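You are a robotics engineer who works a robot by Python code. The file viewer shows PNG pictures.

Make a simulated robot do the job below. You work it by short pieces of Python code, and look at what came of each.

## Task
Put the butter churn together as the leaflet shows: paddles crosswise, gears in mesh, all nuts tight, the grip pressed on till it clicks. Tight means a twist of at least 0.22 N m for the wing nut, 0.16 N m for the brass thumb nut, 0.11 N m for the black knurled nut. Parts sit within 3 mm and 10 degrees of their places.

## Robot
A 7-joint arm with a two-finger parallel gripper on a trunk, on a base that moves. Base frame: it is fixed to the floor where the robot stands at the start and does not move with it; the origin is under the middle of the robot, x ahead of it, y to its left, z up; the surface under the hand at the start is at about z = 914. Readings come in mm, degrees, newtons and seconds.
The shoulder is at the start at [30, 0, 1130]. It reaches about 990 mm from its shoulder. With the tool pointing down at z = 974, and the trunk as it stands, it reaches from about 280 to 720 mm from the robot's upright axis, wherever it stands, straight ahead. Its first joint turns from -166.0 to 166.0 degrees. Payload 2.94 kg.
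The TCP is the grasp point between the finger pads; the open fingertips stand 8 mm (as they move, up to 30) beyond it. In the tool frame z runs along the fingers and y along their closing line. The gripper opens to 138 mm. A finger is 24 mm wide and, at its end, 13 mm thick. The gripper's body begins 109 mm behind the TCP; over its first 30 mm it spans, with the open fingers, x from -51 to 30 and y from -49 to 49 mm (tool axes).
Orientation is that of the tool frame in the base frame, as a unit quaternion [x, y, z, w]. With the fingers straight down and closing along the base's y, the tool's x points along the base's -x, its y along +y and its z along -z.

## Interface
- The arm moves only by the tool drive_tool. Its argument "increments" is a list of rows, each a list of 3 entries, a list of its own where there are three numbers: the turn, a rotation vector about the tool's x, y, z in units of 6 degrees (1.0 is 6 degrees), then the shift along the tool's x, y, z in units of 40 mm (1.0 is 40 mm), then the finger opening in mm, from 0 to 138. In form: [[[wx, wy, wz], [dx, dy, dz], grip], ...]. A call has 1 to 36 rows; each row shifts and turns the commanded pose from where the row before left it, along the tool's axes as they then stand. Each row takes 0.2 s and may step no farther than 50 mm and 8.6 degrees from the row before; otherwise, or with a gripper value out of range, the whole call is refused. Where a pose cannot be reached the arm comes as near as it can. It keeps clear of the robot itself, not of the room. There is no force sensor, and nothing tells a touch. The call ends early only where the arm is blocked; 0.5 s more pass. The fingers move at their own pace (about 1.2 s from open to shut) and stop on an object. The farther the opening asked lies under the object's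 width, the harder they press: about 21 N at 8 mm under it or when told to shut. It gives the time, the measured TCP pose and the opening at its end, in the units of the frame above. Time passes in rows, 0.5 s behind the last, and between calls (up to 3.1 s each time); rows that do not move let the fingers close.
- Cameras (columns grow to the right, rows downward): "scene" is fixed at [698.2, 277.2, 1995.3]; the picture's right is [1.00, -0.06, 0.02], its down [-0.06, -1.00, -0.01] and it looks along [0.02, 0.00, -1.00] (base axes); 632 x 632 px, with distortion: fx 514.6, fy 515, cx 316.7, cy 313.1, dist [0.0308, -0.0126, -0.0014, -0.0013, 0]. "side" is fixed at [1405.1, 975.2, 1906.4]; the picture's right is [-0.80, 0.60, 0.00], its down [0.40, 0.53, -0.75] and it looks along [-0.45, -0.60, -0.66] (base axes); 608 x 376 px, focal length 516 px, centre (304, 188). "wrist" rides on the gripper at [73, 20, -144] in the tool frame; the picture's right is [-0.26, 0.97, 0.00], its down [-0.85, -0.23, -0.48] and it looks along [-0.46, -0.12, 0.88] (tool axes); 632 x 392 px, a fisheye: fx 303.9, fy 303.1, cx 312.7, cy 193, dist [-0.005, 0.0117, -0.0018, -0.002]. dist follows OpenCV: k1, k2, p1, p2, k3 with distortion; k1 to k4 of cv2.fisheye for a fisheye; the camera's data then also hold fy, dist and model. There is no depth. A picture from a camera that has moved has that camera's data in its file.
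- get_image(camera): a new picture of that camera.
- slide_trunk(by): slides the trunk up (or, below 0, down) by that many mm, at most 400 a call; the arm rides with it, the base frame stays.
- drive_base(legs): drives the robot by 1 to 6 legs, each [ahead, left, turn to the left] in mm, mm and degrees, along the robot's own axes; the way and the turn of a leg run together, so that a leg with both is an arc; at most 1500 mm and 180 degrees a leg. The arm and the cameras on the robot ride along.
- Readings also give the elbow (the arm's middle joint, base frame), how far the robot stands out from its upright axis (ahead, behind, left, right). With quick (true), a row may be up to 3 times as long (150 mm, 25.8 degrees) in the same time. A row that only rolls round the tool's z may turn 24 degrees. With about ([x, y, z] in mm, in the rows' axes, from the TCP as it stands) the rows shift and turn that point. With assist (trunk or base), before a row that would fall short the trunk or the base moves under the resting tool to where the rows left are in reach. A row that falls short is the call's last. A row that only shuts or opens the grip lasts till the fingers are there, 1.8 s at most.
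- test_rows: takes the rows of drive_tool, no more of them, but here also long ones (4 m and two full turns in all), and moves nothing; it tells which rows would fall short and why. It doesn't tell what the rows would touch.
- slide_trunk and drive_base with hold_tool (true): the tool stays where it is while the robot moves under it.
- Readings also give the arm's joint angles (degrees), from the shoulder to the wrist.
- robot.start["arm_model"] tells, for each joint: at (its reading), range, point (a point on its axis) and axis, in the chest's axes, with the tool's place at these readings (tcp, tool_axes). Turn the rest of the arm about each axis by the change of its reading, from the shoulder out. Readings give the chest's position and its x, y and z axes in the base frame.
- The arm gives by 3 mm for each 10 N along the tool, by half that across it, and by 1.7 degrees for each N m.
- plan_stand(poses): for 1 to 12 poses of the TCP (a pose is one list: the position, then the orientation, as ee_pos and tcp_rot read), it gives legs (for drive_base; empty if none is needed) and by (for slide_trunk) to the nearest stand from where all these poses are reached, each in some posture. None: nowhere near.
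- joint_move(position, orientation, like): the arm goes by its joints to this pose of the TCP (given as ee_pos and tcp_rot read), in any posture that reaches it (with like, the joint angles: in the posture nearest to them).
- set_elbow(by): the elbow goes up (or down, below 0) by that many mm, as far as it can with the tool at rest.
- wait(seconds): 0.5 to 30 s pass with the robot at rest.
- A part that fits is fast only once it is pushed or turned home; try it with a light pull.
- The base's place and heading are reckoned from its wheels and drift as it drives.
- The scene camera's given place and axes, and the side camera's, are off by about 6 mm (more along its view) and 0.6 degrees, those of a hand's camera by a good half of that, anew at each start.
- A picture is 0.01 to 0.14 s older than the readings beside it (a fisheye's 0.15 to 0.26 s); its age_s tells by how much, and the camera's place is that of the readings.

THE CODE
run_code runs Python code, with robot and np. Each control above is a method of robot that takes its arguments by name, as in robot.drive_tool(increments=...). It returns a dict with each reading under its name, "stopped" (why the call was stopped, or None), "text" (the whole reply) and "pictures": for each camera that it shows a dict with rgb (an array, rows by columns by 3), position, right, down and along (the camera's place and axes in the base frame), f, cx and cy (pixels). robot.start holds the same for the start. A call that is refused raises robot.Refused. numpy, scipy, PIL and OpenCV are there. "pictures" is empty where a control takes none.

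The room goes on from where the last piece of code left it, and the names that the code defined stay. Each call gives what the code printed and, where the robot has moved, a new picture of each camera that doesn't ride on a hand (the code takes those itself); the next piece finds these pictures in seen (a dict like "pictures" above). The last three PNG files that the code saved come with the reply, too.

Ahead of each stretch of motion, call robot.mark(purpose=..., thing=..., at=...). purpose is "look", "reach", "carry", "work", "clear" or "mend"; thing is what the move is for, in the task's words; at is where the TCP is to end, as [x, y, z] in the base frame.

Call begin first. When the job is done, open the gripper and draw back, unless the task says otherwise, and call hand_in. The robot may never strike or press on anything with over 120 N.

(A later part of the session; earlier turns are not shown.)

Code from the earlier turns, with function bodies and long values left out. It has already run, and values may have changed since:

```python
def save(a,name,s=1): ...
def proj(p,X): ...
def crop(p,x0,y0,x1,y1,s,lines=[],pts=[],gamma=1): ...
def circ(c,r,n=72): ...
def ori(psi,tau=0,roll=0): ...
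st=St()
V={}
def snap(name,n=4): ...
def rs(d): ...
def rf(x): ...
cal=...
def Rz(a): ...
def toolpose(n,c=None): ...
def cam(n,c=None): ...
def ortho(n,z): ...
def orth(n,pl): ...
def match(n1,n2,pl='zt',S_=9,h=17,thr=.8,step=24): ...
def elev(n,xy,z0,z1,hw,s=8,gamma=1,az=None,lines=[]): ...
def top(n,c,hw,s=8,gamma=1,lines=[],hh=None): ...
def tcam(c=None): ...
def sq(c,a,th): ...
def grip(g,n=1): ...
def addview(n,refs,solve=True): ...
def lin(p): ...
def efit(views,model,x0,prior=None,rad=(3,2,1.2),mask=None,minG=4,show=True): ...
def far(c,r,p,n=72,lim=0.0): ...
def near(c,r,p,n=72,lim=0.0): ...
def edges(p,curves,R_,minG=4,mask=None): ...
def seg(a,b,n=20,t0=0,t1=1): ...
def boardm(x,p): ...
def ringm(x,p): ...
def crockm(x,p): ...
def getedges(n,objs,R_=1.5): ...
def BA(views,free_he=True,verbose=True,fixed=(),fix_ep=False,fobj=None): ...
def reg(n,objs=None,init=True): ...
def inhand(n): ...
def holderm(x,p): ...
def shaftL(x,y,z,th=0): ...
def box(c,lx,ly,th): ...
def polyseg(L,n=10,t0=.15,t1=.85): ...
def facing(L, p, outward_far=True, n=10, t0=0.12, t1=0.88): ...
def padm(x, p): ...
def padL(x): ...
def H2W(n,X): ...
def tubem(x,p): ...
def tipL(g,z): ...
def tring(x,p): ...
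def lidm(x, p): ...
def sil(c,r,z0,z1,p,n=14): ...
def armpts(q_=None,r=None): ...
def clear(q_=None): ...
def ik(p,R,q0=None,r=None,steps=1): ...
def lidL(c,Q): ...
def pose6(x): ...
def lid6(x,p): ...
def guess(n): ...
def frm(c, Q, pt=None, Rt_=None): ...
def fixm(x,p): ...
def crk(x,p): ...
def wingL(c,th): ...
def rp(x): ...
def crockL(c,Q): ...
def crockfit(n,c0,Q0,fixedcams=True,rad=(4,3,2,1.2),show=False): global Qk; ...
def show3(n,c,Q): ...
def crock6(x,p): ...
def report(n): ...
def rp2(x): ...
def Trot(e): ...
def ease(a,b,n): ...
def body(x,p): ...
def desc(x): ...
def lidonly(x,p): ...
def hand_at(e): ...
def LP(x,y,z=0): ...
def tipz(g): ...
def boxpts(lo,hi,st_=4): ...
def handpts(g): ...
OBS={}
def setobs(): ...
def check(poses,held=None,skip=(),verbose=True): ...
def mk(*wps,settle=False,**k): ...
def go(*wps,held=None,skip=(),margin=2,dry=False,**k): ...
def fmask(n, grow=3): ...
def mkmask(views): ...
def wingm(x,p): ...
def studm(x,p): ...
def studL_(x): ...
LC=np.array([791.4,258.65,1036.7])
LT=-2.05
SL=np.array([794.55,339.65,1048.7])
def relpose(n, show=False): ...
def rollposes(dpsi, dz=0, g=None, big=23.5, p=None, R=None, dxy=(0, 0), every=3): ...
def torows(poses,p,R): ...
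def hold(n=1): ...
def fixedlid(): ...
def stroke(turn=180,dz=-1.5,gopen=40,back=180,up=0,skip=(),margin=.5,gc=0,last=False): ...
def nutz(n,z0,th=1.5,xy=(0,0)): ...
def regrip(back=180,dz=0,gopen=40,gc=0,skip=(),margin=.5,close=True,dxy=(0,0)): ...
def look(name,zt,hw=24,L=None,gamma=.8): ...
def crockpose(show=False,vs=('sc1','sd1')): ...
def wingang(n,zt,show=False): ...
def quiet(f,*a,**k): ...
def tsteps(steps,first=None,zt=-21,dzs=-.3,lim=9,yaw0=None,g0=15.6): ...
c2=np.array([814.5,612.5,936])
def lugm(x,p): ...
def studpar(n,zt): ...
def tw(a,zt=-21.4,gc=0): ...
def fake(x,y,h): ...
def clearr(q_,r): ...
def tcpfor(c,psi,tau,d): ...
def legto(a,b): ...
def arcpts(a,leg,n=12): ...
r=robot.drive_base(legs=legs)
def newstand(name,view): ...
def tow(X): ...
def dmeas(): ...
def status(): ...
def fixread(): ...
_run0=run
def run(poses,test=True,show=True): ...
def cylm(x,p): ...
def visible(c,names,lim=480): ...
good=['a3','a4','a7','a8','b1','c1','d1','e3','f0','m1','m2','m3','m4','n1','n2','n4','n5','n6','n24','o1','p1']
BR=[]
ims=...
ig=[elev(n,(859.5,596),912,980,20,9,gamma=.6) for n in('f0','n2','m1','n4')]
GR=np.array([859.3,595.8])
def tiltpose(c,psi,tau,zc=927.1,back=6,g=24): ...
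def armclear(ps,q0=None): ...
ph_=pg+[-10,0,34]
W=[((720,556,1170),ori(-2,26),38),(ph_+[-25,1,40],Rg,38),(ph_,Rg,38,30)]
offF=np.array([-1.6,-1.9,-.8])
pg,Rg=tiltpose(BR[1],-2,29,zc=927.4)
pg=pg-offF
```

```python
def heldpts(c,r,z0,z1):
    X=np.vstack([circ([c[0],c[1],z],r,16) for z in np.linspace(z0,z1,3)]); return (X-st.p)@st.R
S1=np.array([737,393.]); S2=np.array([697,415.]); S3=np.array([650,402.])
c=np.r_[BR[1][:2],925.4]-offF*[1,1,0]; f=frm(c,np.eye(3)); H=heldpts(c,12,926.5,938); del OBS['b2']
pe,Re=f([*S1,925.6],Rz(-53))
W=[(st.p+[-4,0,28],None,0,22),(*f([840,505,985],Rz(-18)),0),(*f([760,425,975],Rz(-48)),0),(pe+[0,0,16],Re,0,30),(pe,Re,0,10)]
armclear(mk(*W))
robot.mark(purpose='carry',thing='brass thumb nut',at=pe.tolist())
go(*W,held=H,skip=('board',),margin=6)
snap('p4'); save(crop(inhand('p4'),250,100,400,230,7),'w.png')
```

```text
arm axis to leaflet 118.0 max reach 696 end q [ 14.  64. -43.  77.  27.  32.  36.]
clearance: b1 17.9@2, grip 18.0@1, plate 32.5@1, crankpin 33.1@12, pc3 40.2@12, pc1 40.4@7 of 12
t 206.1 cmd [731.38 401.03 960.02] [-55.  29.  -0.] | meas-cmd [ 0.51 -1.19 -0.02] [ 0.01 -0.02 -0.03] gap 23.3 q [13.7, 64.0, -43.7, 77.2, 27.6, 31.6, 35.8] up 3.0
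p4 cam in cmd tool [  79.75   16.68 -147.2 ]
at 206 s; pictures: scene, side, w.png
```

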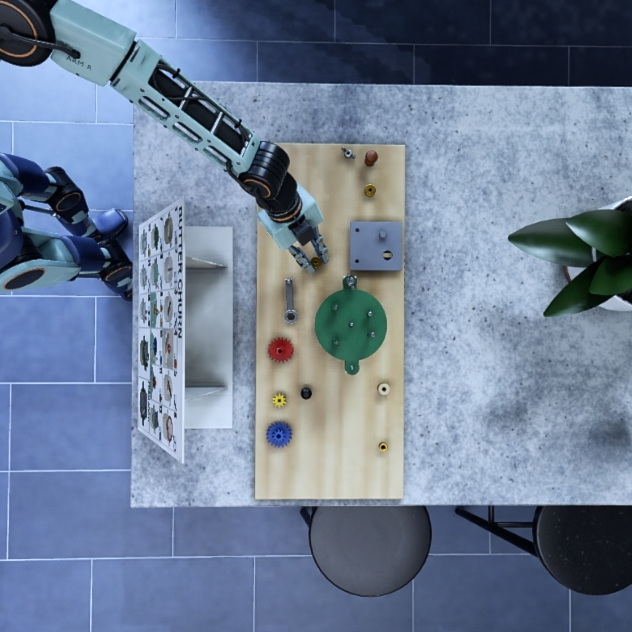

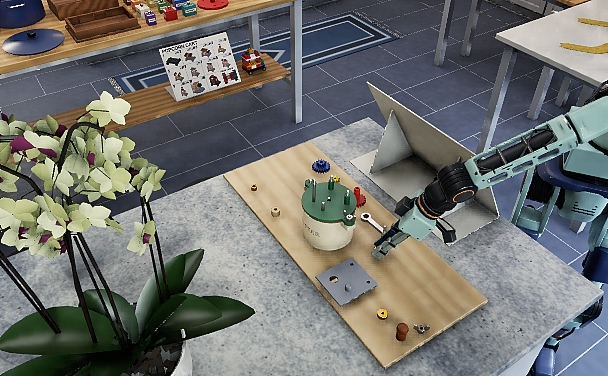

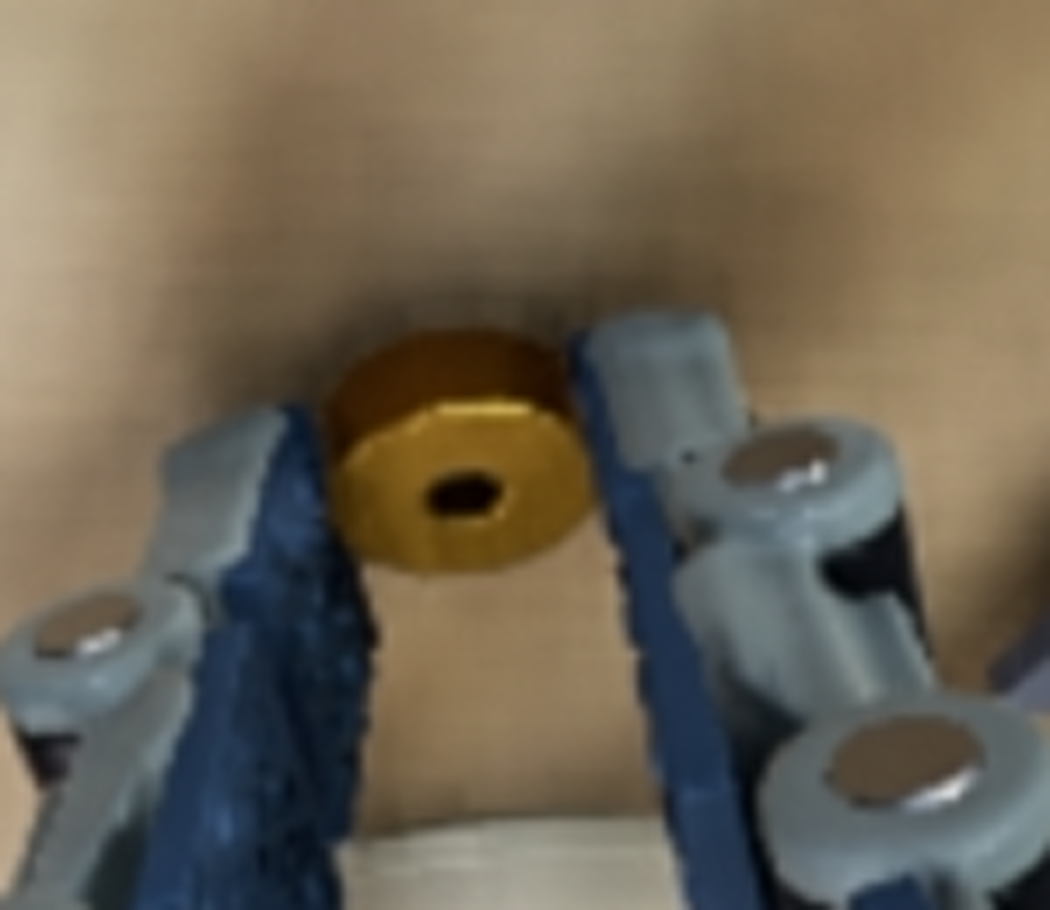

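```python
robot.mark(purpose='clear',thing='brass thumb nut',at=(st.p+[-5,8,30]).tolist())
grip(36); OBS['b2']=(*S1,11.5,937.5)
pg,Rg=tiltpose(BR[0],-2,22,zc=927.4); pg=pg-offF
W=[(st.p+[-3,5,26],None,36,22),((790,485,1010),ori(-25,25),36),(pg+[-12,-2,34],Rg,36),(pg+[-3,0,12],Rg,36,22),(pg,Rg,36,10)]
armclear(mk(*W))
robot.mark(purpose='reach',thing='brass thumb nut',at=pg.tolist())
go(*W,skip=('b1',),margin=1)
grip(0)
snap('p5'); save(crop(inhand('p5'),250,100,400,230,7),'w.png')
```

```text
t 206.7 cmd [731.38 401.03 960.02] [-55.  29.  -0.] | meas-cmd [ 0.61 -1.19 -0.12] [ 0.01 -0.02 -0.03] gap 36.4 q [13.7, 64.0, -43.7, 77.2, 27.6, 31.6, 35.9] up 3.0
arm axis to leaflet 123.0 max reach 688 end q [ 29.  72. -19.  41.  23.  47.  -9.]
clearance: board 2.4@12, grip 6.3@12, b2 7.4@1, plate 22.7@12, crankpin 26.8@1, wing2 27.7@12 of 12
t 209.6 cmd [851.74 537.24 960.05] [-2. 22.  0.] | meas-cmd [2.44 0.36 0.45] [ 0.01 -0.04 -0.24] gap 36.4 q [29.4, 72.2, -17.8, 40.9, 21.6, 46.8, -8.4] up 3.0
t 210.3 cmd [851.74 537.24 960.05] [-2. 22.  0.] | meas-cmd [2.44 0.36 0.45] [ 0.12 -0.04  0.36] gap 22.5 q [29.5, 72.2, -17.6, 41.0, 21.6, 46.8, -9.0] up 3.0
p5 cam in cmd tool [  76.39   23.69 -146.32]
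at 210 s; pictures: scene, side, w.png
```

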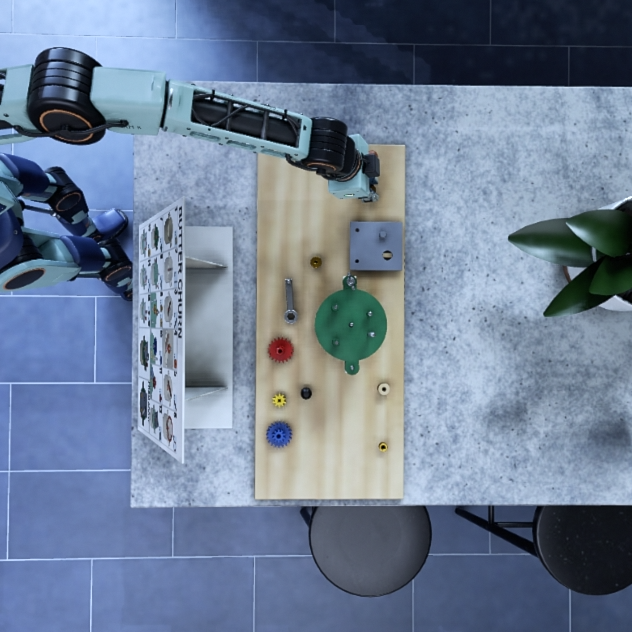

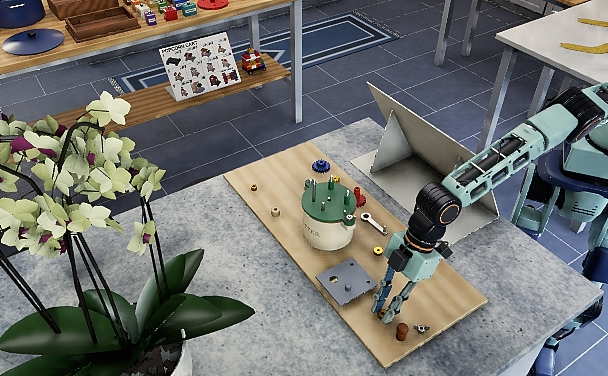

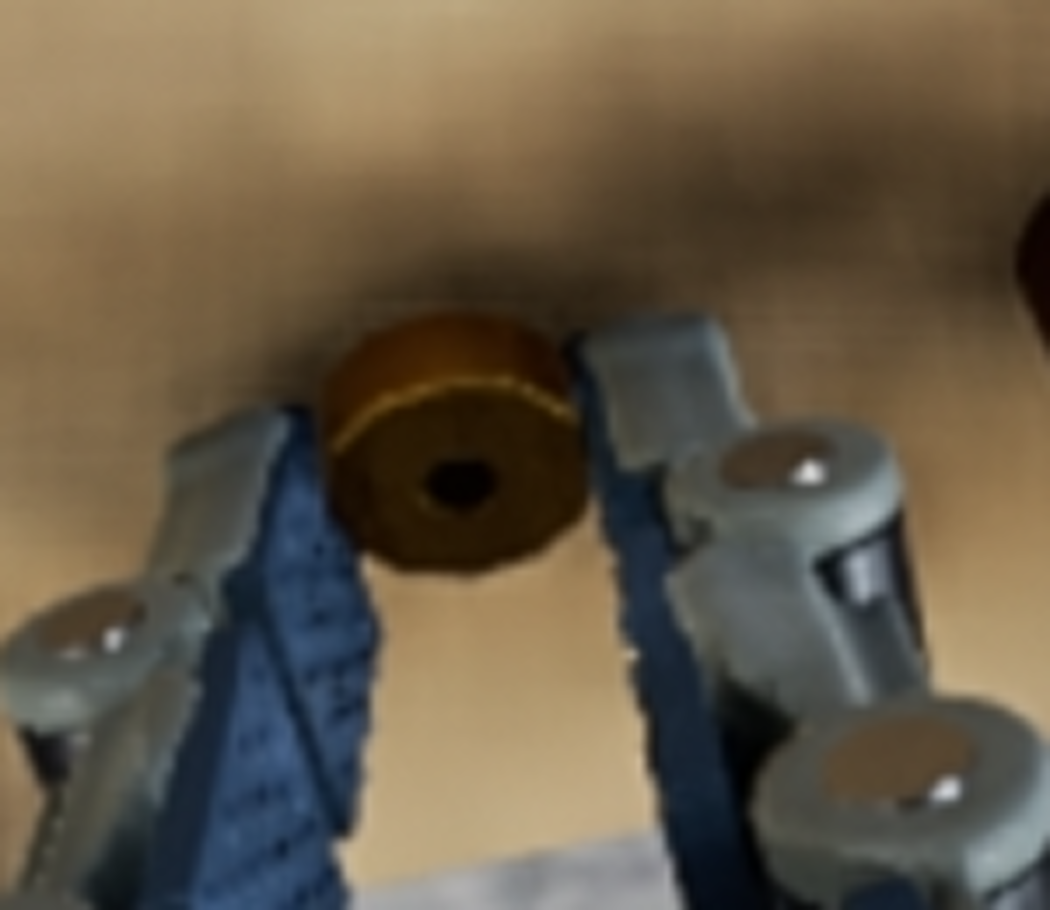

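```python
c=np.r_[BR[0][:2],925.4]-offF*[1,1,0]; f=frm(c,np.eye(3)); H=heldpts(c,12,926.5,938); del OBS['b1']
pe,Re=f([*S2,925.8],Rz(-60))
W=[(st.p+[-5,-2,28],None,0,22),(*f([800,505,978],Rz(-20)),0),(*f([715,440,965],Rz(-55)),0),(pe+[0,0,16],Re,0,30),(pe,Re,0,10)]
assert armclear(mk(*W))>90
robot.mark(purpose='carry',thing='brass thumb nut',at=pe.tolist())
go(*W,held=H,skip=('board',),margin=6)
robot.mark(purpose='clear',thing='brass thumb nut',at=(st.p+[-3,5,26]).tolist())
grip(36); OBS['b1']=(*S2,11.5,937.5)
def gripm(x,p):
    return sil(x[:2],x[2],930,946,p,12)+[near([x[0],x[1],925.6],x[2]-.3,p,48,.3),near([x[0],x[1],x[3]],x[2],p,48,.4)]
xg=efit(['p2','n2','n4','f0'],gripm,[859.3,597,10,949],prior=[3,3,1,2],show=False); print(xg); GR=xg[:2]; OBS['grip']=(*GR,12,964)
Rg=ori(2,22); pg=np.r_[GR,956.5]-19*Rg[:,2]-offF; ph_=pg+[-12,0,32]
W=[(st.p+[-3,5,26],None,36,22),((760,505,1035),ori(-30,22),36),(ph_+[-20,-10,22],Rg,38),(ph_,Rg,38,25)]
assert armclear(mk(*W))>90
robot.mark(purpose='reach',thing='grip',at=pg.tolist())
go(*W,settle=True,margin=5)
snap('p6'); reg('p6',['board'])
xg=efit(['p6','p2','n2','n4'],gripm,xg,prior=[3,3,1,2],show=False); print(xg); GR=xg[:2]
save(np.hstack([crop(cam('p6'),230,40,400,200,5,[circ([*GR,925.4],10),circ([*GR,956],12)]+wingL(c2,-40)),elev('p6',GR,905,985,20,10,gamma=.6)]),'w.png')
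```

```text
arm axis to leaflet 120.0 max reach 686 end q [ 14.  60. -41.  80.  26.  38.  41.]
clearance: b2 10.5@13, grip 14.2@1, crankpin 32.0@11, plate 33.8@1, wing2 35.2@1, pc1 37.9@3 of 13
t 213.2 cmd [694.22 420.23 960.45] [-62.  22.   0.] | meas-cmd [ 0.98  1.08 -0.95] [0.18 0.27 0.33] gap 22.5 q [14.0, 60.5, -41.7, 79.6, 26.8, 38.7, 40.8] up 3.0
t 214.0 cmd [694.22 420.23 960.45] [-62.  22.   0.] | meas-cmd [ 0.98  1.08 -0.95] [0.18 0.27 0.33] gap 35.5 q [14.0, 60.5, -41.7, 79.6, 26.8, 38.6, 40.8] up 3.0
[859.6  597.33  10.89 948.65]
arm axis to leaflet 125.0 max reach 679 end q [ 24.  65. -18.  47.  21.  48.  -8.]
clearance: b1 7.4@1, board 13.2@1, grip 15.4@13, b2 16.1@1, wing2 29.6@13, crankpin 30.0@1 of 14
t 216.9 cmd [ 842.09  598.98 1006.92] [ 2. 22.  0.] | meas-cmd [ 1.07  1.07 -0.82] [-0.15  0.21  0.16] gap 37.6 q [24.4, 66.0, -17.0, 45.5, 19.3, 48.7, -7.8] up 3.0
p6 cam in cmd tool [  76.2    26.71 -145.96]
p6 {'sc': 55, 'a1': 25, 'a2': 4, 'a3': 21} p6 true-cmd [-2.83 -1.66  0.3 ] [-0.31  0.33  0.07]
[859.63 597.46  10.94 948.75]
at 217 s; pictures: scene, side, w.png
```

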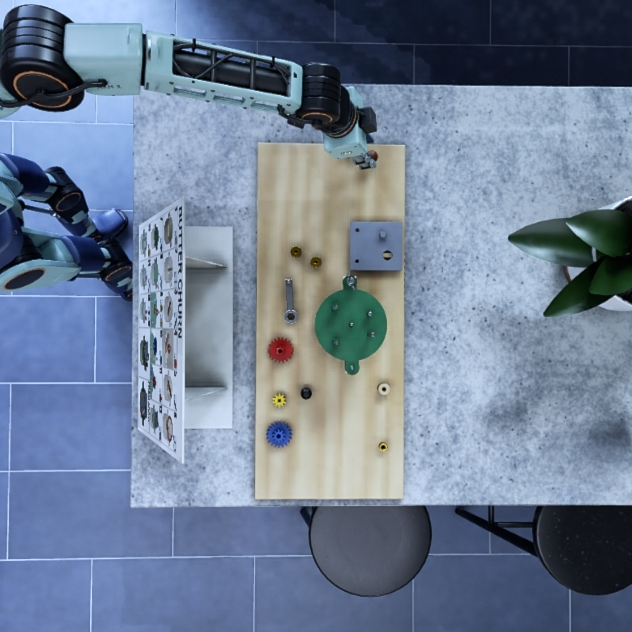

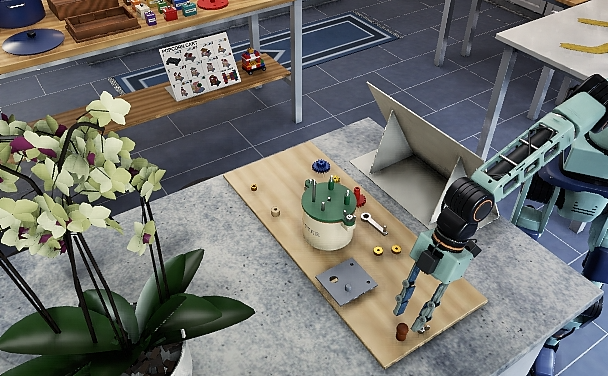

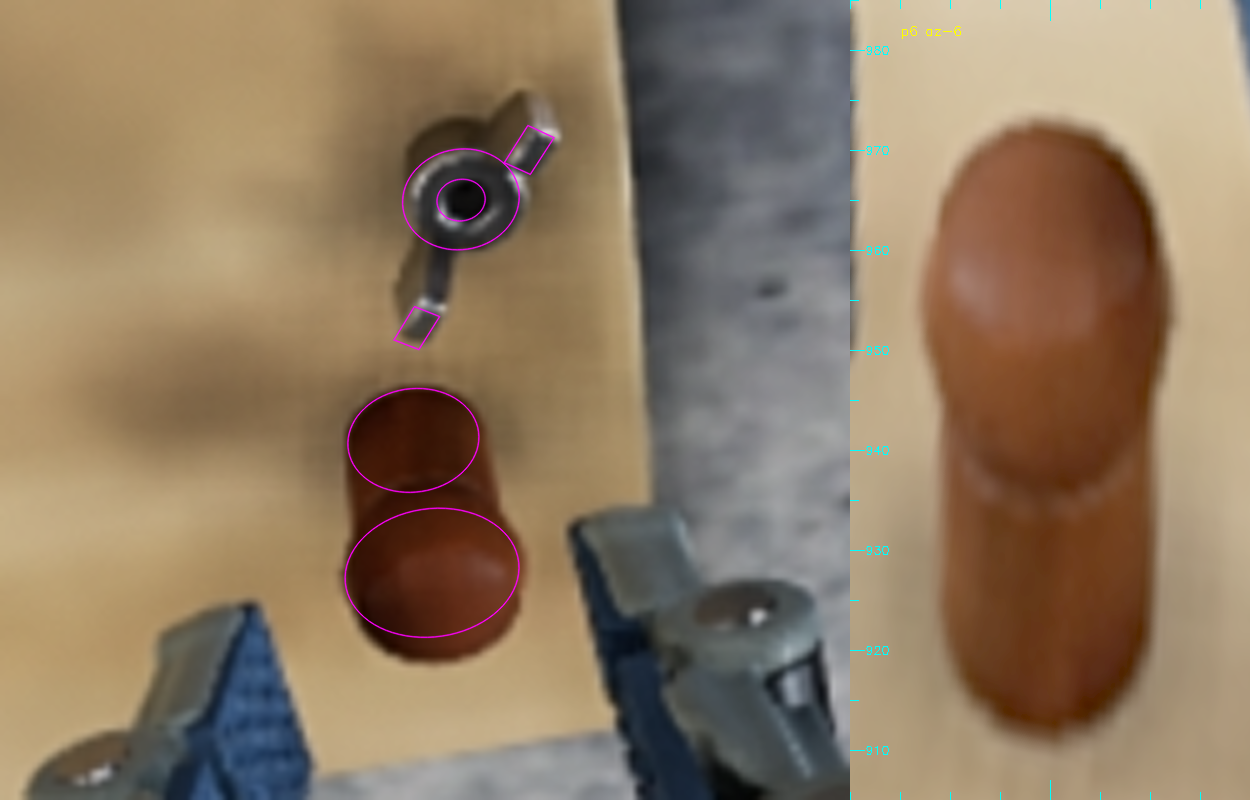

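```python
x2=efit(['p6','n2','sc1','sd1'],wingm,[814.6,612.7,936,-40,7.2,3.2,10.5],prior=[3,3,2,5,.5,.5,1],rad=(1.5,1.2),show=False); print(x2)
offF=np.array([-2.2,-1.7,-.2])
pg=np.r_[GR,955.5]-19*Rg[:,2]-offF
go((pg+[-4,0,12],Rg,38,22),(pg,Rg,38,12),skip=('grip',),margin=3)
grip(0)
snap('p7'); save(crop(inhand('p7'),250,80,400,230,6),'w.png')
```

```text
[814.66 613.3  936.29 -39.84   7.54   3.05   9.96]
clearance: board 15.6@4, wing2 19.2@4, plate 82.6@4, pc1 90.1@4, pc2 102.1@4, knob 109.8@4 of 4
t 218.2 cmd [854.72 598.91 973.32] [ 2. 22.  0.] | meas-cmd [ 0.14  1.18 -0.42] [-0.13  0.32  0.05] gap 37.6 q [25.5, 72.1, -16.7, 38.6, 19.3, 49.2, -6.8] up 3.0
t 218.9 cmd [854.72 598.91 973.32] [ 2. 22.  0.] | meas-cmd [ 0.24  1.68 -0.52] [-0.13  0.32  0.05] gap 25.1 q [25.5, 72.1, -16.7, 38.7, 19.3, 49.2, -6.8] up 3.0
p7 cam in cmd tool [  77.13   25.21 -146.01]
at 219 s; pictures: scene, side, w.png
```

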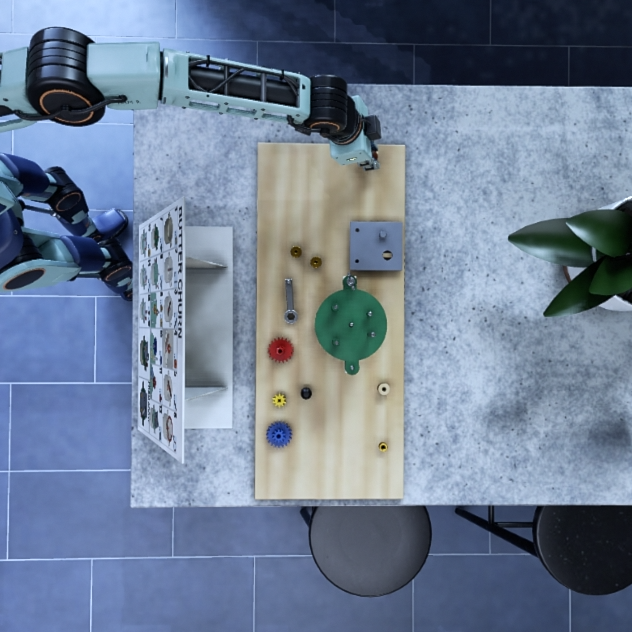

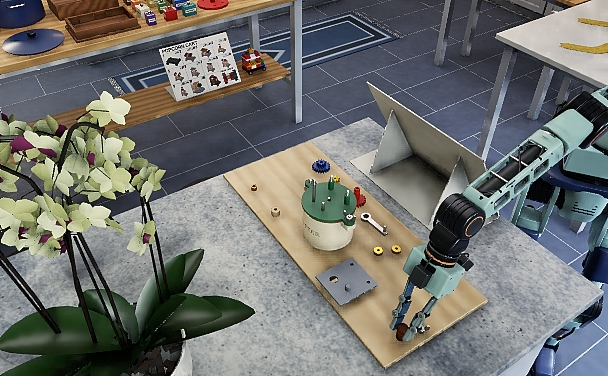

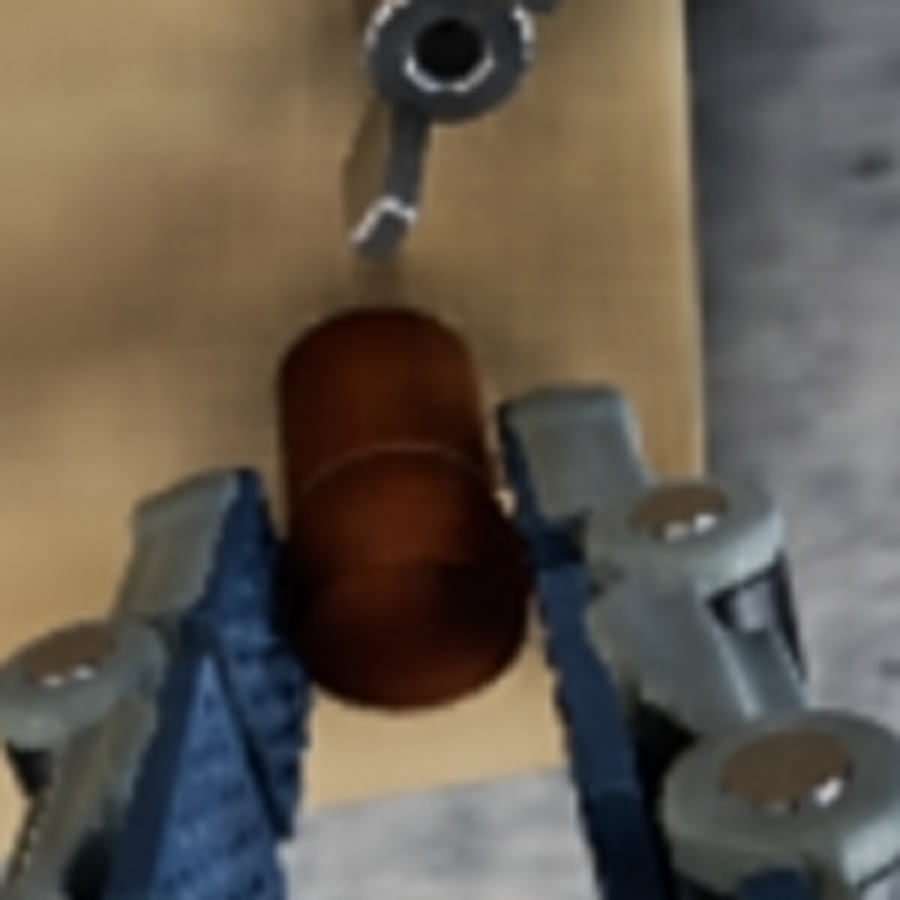

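```python
c=np.r_[GR,925.4]-offF*[1,1,0]; f=frm(c,np.eye(3)); H=heldpts(c,12,926.5,964); del OBS['grip']
S3=np.array([652,402.])
pe,Re=f([*S3,925.6],Rz(-88))
W=[(st.p+[-2,-4,32],None,0,22),(*f([770,530,975],Rz(-40)),0),(*f([668,432,962],Rz(-84)),0),(pe+[0,0,14],Re,0,30),(pe,Re,0,9)]
assert armclear(mk(*W))>90
robot.mark(purpose='carry',thing='grip',at=pe.tolist())
go(*W,held=H,skip=('board',),margin=6,settle=True)
snap('p8'); save(np.hstack([crop(inhand(n),250,80,400,230,5) for n in('p7','p8')]),'w.png')
```

```text
arm axis to leaflet 121.0 max reach 690 end q [ 10.  61. -48.  81.  26.  48.  64.]
clearance: b1 9.9@18, wing2 19.3@3, crankpin 30.6@15, lsup 31.6@18, b2 48.6@18, lsup2 59.3@19 of 19
t 222.9 cmd [651.5  409.1  973.52] [-86.  22.   0.] | meas-cmd [ 2.05 -0.54 -1.02] [-0.04  0.12  0.23] gap 25.1 q [10.5, 61.9, -48.5, 80.2, 26.7, 48.2, 63.7] up 3.0
p8 cam in cmd tool [  77.8    15.24 -144.45]
at 223 s; pictures: scene, side, w.png
```

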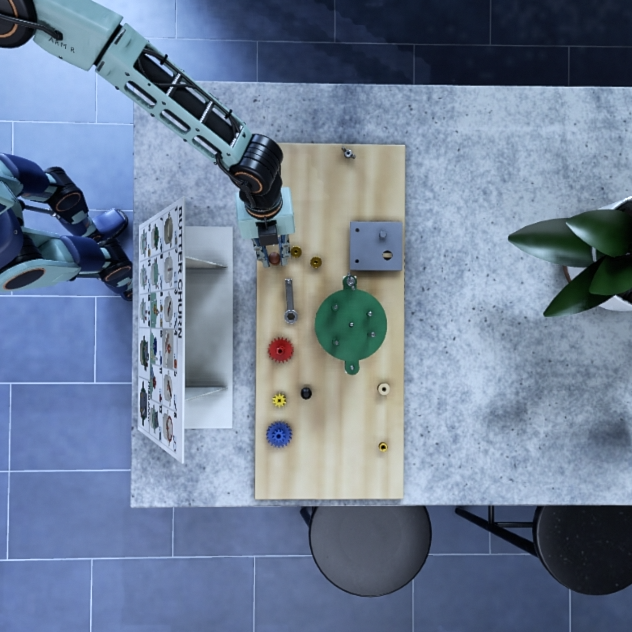

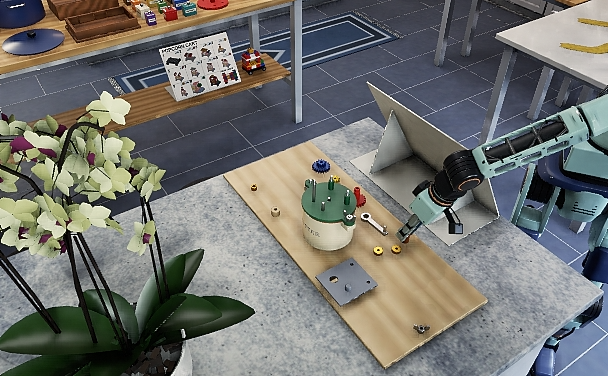

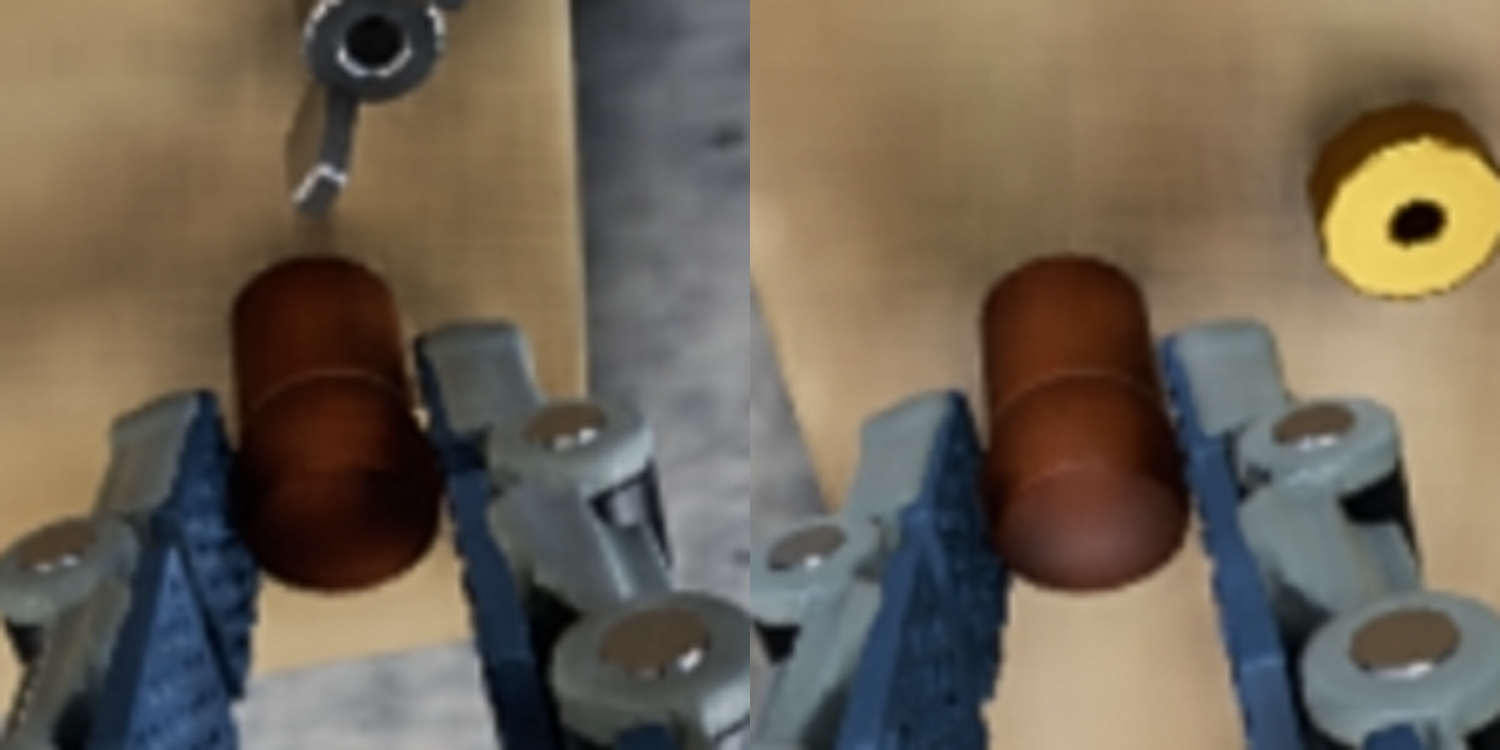

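```python
robot.mark(purpose='clear',thing='grip',at=(st.p+[0,10,30]).tolist())
grip(38); OBS['grip']=(*S3,12.5,964)
c2=x2[:3].copy()
for tau in(13,15,17): p_,R_=tiltpose(c2,-40,tau,back=8,g=16); armclear([(p_,R_,0)])
pg,Rg=tiltpose(c2,-40,15,zc=927.2,back=8,g=16); pg=pg-offF; ph_=pg+[-6,5,32]
W=[(st.p+[-1,11,30],None,38,20),((700,500,1040),ori(-68,20),38),(ph_+[-22,-12,16],Rg,32),(ph_,Rg,32,25)]
assert armclear(mk(*W))>90
robot.mark(purpose='reach',thing='wing nut',at=pg.tolist())
go(*W,settle=True,margin=4)
snap('p9'); reg('p9',['board'])
x2=efit(['p9','p6','n2'],wingm,x2,prior=[3,3,2,5,.5,.5,1],rad=(1.5,1.2),show=False); print(x2)
save(top('p9',x2[:3],24,14,gamma=.8,lines=wingL(x2[:3],x2[3])),'w.png')
```

```text
t 223.7 cmd [651.5  409.1  973.52] [-86.  22.   0.] | meas-cmd [ 2.04 -0.14 -1.02] [-0.04  0.12  0.23] gap 37.7 q [10.5, 61.9, -48.5, 80.2, 26.7, 48.2, 63.7] up 3.0
arm axis to leaflet 195.0 max reach 708 end q [ 20.  80. -33.  24.  24.  69.  43.]
arm axis to leaflet 214.0 max reach 701 end q [ 17.  78. -34.  32.  24.  64.  42.]
arm axis to leaflet 225.0 max reach 695 end q [ 15.  76. -34.  37.  23.  60.  42.]
arm axis to leaflet 121.0 max reach 699 end q [ 16.  74. -34.  34.  24.  66.  42.]
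clearance: grip 6.4@2, wing2 11.7@11, b1 13.1@1, board 25.0@1, lsup 25.6@2, crankpin 33.7@1 of 12
t 226.3 cmd [807.91 622.47 990.29] [-40.  15.   0.] | meas-cmd [ 1.26  0.86 -1.79] [ 0.12  0.03 -0.02] gap 31.6 q [15.7, 74.7, -34.5, 33.3, 23.9, 66.2, 42.0] up 3.0
p9 cam in cmd tool [  80.61   21.04 -145.22]
p9 {'sc': 86, 'a1': 18, 'a2': 4, 'a3': 15} p9 true-cmd [-1.33 -0.79 -0.78] [-0.1   0.07 -0.09]
[814.61 613.23 936.36 -39.47   7.69   3.13  10.16]
at 226 s; pictures: scene, side, w.png
```

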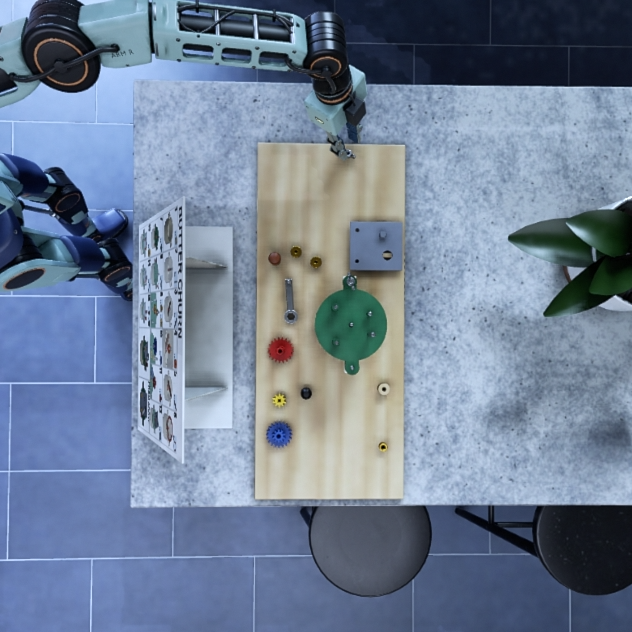

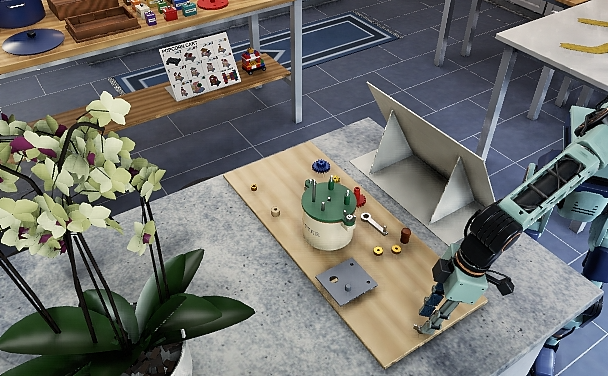

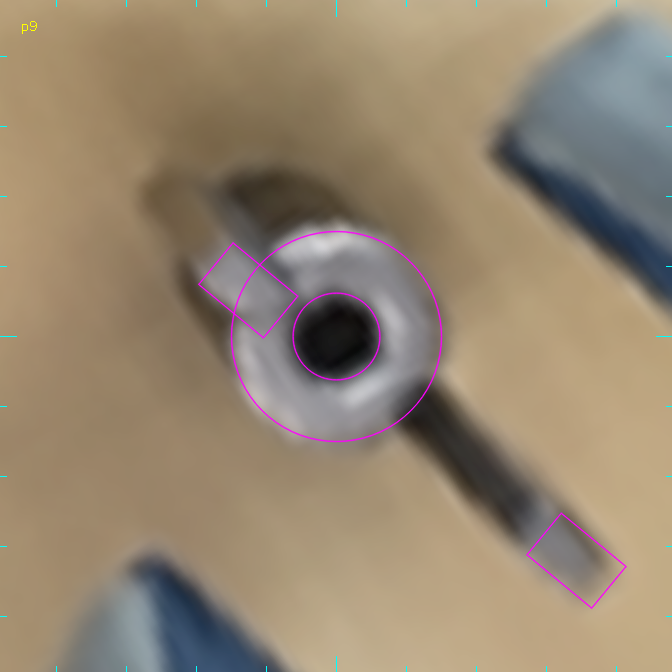

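```python
offF=np.array([-1.2,-.8,-.8]); c2=x2[:3].copy()
pg,Rg=tiltpose(c2,-40.5,15,zc=927.3,back=9,g=16); pg=pg-offF
go((pg+[-2,2,12],Rg,30,22),(pg,Rg,30,10),skip=('wing2',),margin=.8)
grip(0)
snap('p10'); 
cW=np.r_[c2[:2],925.4]-offF; nutT=st.R.T@(cW-st.p); QT=st.R.T@Rz(-39.5)   # nut base and axes in the tool frame
H=heldpts(cW,9,926.5,947); del OBS['wing2']
im=crop(inhand('p10'),250,100,400,230,6); save(im,'w.png')
assert 13<st.last['finger_gap']<17
pT=np.array([600,562,1285.]); W=[(st.p+[-4,2,30],None,0,22),((745,600,1130),ori(-25,15),0),(pT,ori(-5,15),0)]
assert armclear(mk(*W))>90
robot.mark(purpose='carry',thing='wing nut',at=[788,179,1072])
go(*W,held=H,skip=('board',),margin=6)
```

```text
clearance: board 1.7@4, pc1 108.6@4, plate 113.2@4, knob 149.5@4, pc2 150.1@4, b1 181.6@4 of 4
t 227.4 cmd [812.12 617.18 958.99] [-40.5  15.    0. ] | meas-cmd [ 0.37  0.96 -0.79] [ 0.11  0.12 -0.15] gap 29.6 q [17.3, 78.7, -34.1, 29.5, 24.0, 65.5, 43.2] up 3.0
t 228.2 cmd [812.12 617.18 958.99] [-40.5  15.    0. ] | meas-cmd [ 0.37  0.76 -0.79] [ 0.18 -0.03 -0.13] gap 15.2 q [17.3, 78.7, -34.1, 29.5, 24.0, 65.5, 43.2] up 3.0
p10 cam in cmd tool [  79.72   19.66 -145.51]
arm axis to leaflet 220.0 max reach 701 end q [  6.  16. -34.  86.  10.  66.  -3.]
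clearance: pc1 117.3@1, plate 119.2@1, leaflet 126.8@11, pc2 153.8@1, knob 154.6@1, b1 191.3@1 of 11
t 231.0 cmd [ 600.  562. 1285.] [-5. 15. -0.] | meas-cmd [ 2.29 -0.62 -3.2 ] [-0.22  0.29 -0.02] gap 15.2 q [5.7, 16.1, -34.7, 85.9, 9.7, 66.1, -3.0] up 3.0
at 231 s; pictures: scene, side, w.png
```

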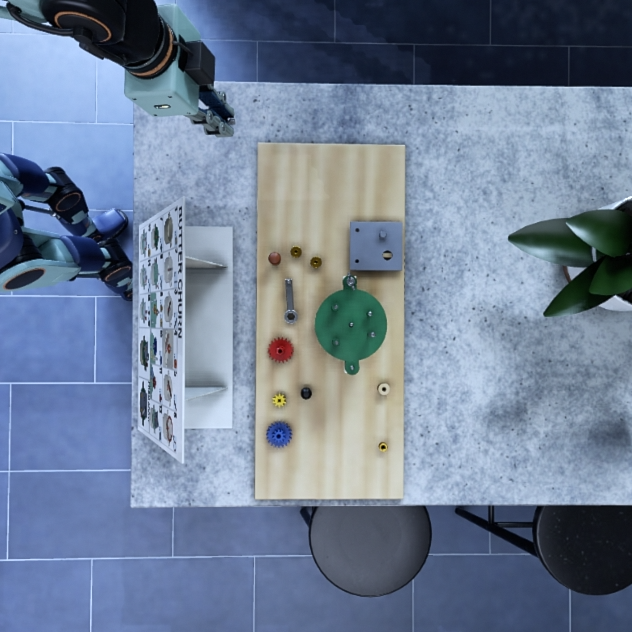

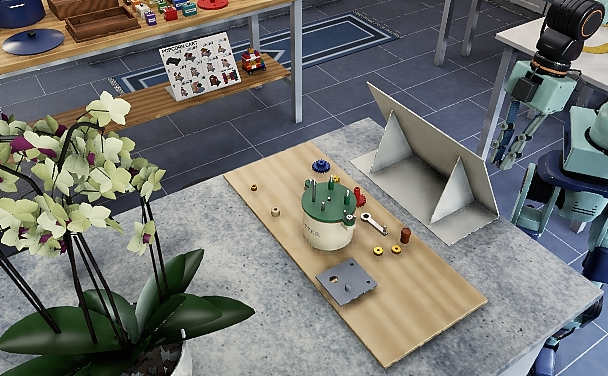

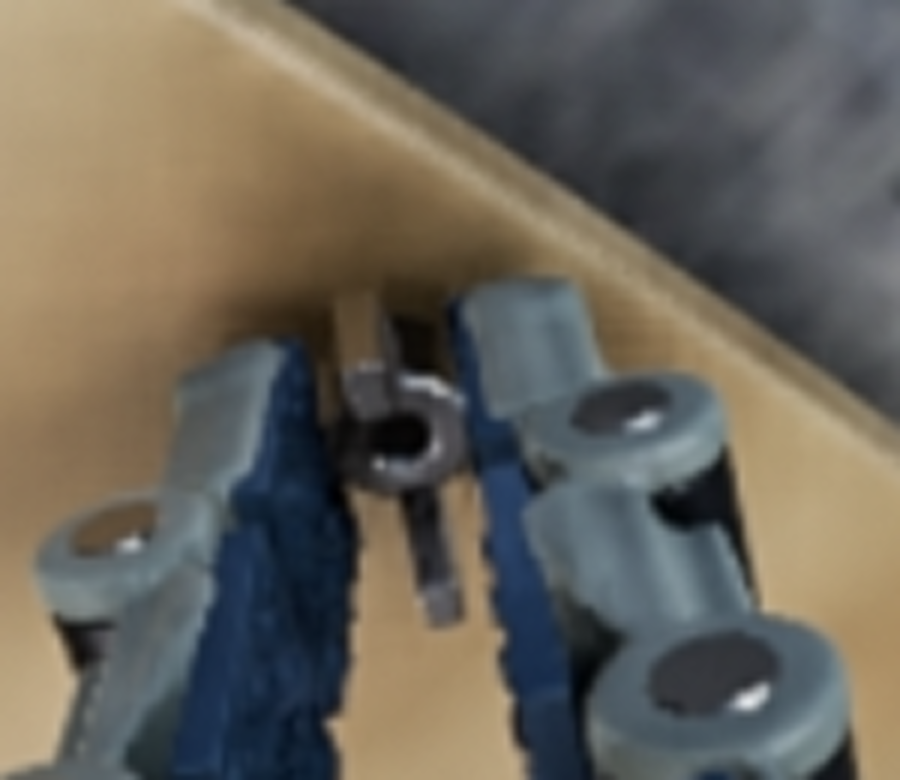

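```python
print('last drive stopped:',r['stopped'])
def drive(path):
    a=np.array(st.last['robot x, y, heading']); legs=[]; c=a
    for b in path: legs.append(legto(c,np.array(b,float))); c=np.array(b,float)
    s=cal['stand'][st.stand]; R0=Rz(-s[2])@st.R
    r_=robot.drive_base(legs=legs); print(r_['text'],r_['stopped']); st.last=r_
    st.R=Rz(r_['robot x, y, heading'][2]-a[2])@R0; st.p=np.array(r_['ee_pos'])
drive([(130,-238,86.9),(381,-236,86.9)])
newstand('B','q1'); fixread(); status(); print('shoulder',armpts()[0][1])
save(crop(cam('q1'),0,0,632,392,2,lidL(LC+[0,1,1.5],Rz(LT))),'w.png')
```

```text
last drive stopped: None
clock: 238.6
ee_pos: [702.3, 223.4, 1282.5]
tcp_rot: [-0.411, 0.902, 0.052, 0.118]
finger_gap: 15.2
joint angles: [5.6, 16.0, -34.7, 86.0, 9.7, 66.0, -2.9]
elbow: [415.7, -84.5, 1569.4]
trunk travel left (down, up): [-450.0, 3.0]
robot x, y, heading: [379.5, -237.9, 87.1]
stands out: [507.0, 283.0, 283.0, 338.0]
chest position: [377.6, -238.4, 1229.9]
chest axes: [[0.0529, 0.9986, -0.0001], [-0.9986, 0.0529, 0.0002], [0.0002, 0.0001, 1.0]]
cut short: leg 1 None
q1 cam in cmd tool [  72.89   21.24 -144.9 ]
{'sc': 242, 'a1': 120, 'a2': 106, 'a3': 69}
epoch B1 [ 5.81 -5.97  0.91 -0.1  -0.11 -0.25]
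B [ 5.96 -5.01  0.07]
q1 true-cmd [ 0. -0.  0.] [-0.05 -0.05 -0.  ]
{'sc': 250, 'a1': 136, 'a2': 118, 'a3': 65}
epoch B1 [ 0.21 -0.13  0.03 -0.03 -0.03  0.  ]
B [ 6.07 -5.03  0.07]
q1 true-cmd [ 0. -0.  0.] [-0.01 -0.01  0.  ]
{'sc': 250, 'a1': 136, 'a2': 118, 'a3': 65}
epoch B1 [ 0.03 -0.03  0.01 -0.01 -0.01 -0.  ]
B [ 6.06 -5.03  0.07]
q1 true-cmd [ 0. -0.  0.] [-0. -0. -0.]
t 238.6 cmd [ 708.48  218.06 1283.81] [49.   14.99 -0.21] | meas-cmd [-0.07  0.22 -1.31] [-0.11  0.12  0.09] gap 15.2 q [5.6, 16.0, -34.7, 86.0, 9.7, 66.0, -2.9] up 3.0
shoulder [ 385.84 -213.97 1229.9 ]
at 239 s; pictures: scene, side, w.png
```

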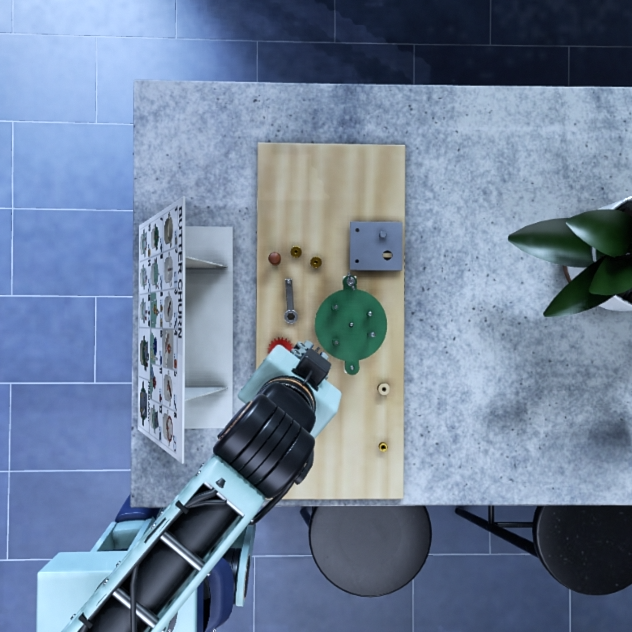

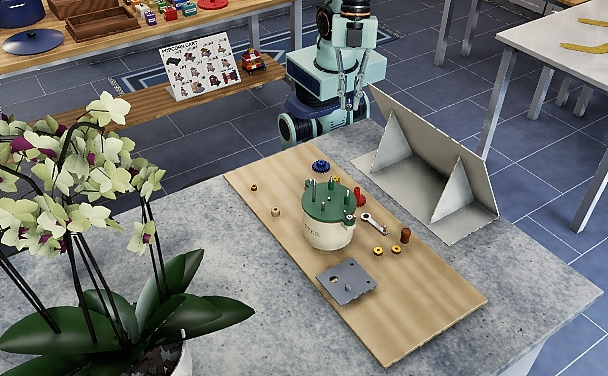

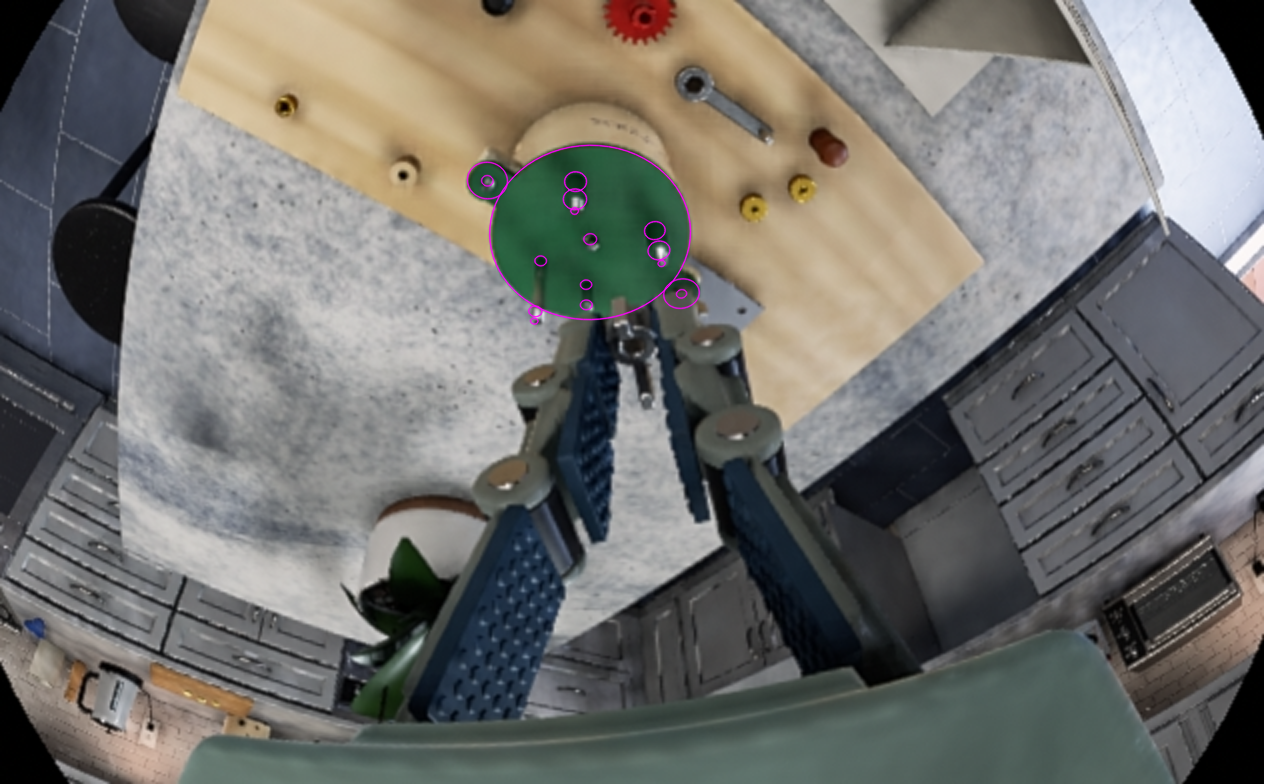

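```python
sv=(st.stand,st.ep); st.stand,st.ep='F','F1'; reg('p10',['board']); st.stand,st.ep=sv
xw=efit(['p10'],wingm,x2,prior=[3,3,.01,5,.3,.3,.3],rad=(2,1.2),show=False); print(xw)
t_,R_=toolpose('p10'); nutT=R_.T@(np.r_[xw[:2],925.4]-t_); QT=R_.T@Rz(xw[3]); print(nutT)
def asif(n,m):
    # picture n put at the tool pose of picture m
    p=dict(cam(m)); p['rgb']=V[n]['rgb']; return p
xq=efit([asif('q1','p10')],wingm,xw,prior=[3,3,.01,5,.3,.3,.3],rad=(2,1.2),show=False); print(xq-xw)
save(np.hstack([top(asif(n,'p10'),xw[:3],24,12,gamma=.8,lines=wingL(xw[:3],xw[3])) for n in('p10','q1')]),'w2.png')
SR=np.r_[SL[:2]-160*np.array([np.sin(np.radians(2.05)),np.cos(np.radians(2.05))])+[0,.6],1048.7]; print(SR)
def nutpose(c,psi,tau=15):
    R=ori(psi,tau); return np.array(c)-R@nutT,R
H=np.vstack([circ([0,0,0],8,12)@QT.T+nutT])
ph_,Rh=nutpose(SR+[0,0,30],24)
W=[(ph_+[-20,-4,70],ori(30,15),0),(ph_,Rh,0,30)]
armclear(mk(*W))
go(*W,held=H,settle=True,margin=10)
snap('q2'); reg('q2',['board']); save(crop(cam('q2'),230,60,460,230,6,studL_(SR)),'w.png')
```

```text
p10 {'sc': 69, 'a1': 5, 'a2': 0, 'a3': 5} p10 true-cmd [-0.77 -1.3  -0.83] [-0.02  0.07 -0.11]
[814.68 613.17 936.36 -39.76   7.86   3.21  10.12]
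[ 4.32  0.14 32.75]
[-0.12  0.04 -0.   -1.83 -0.14 -0.04  0.01]
[ 788.83  180.35 1048.7 ]
arm axis to leaflet 262.0 max reach 557 end q [ 12.  30. -37.  99.  18.  44.   9.]
clearance: studR 29.3@8, pstudR 31.6@8, postR 32.4@8, tall 41.0@8, lugR 42.0@8, crock 42.1@8 of 9
t 240.6 cmd [ 784.95  178.47 1111.45] [24. 15.  0.] | meas-cmd [ 0.51  0.2  -0.95] [-0.19  0.16  0.26] gap 15.2 q [12.3, 29.6, -36.3, 98.5, 17.3, 43.8, 8.8] up 3.0
q2 cam in cmd tool [  76.53   27.33 -145.1 ]
q2 {'sc': 116, 'a1': 92, 'a2': 49, 'a3': 57} q2 true-cmd [ 0.24 -0.06 -0.35] [-0.11  0.03  0.21]
at 241 s; pictures: scene, side, w2.png, w.png
```

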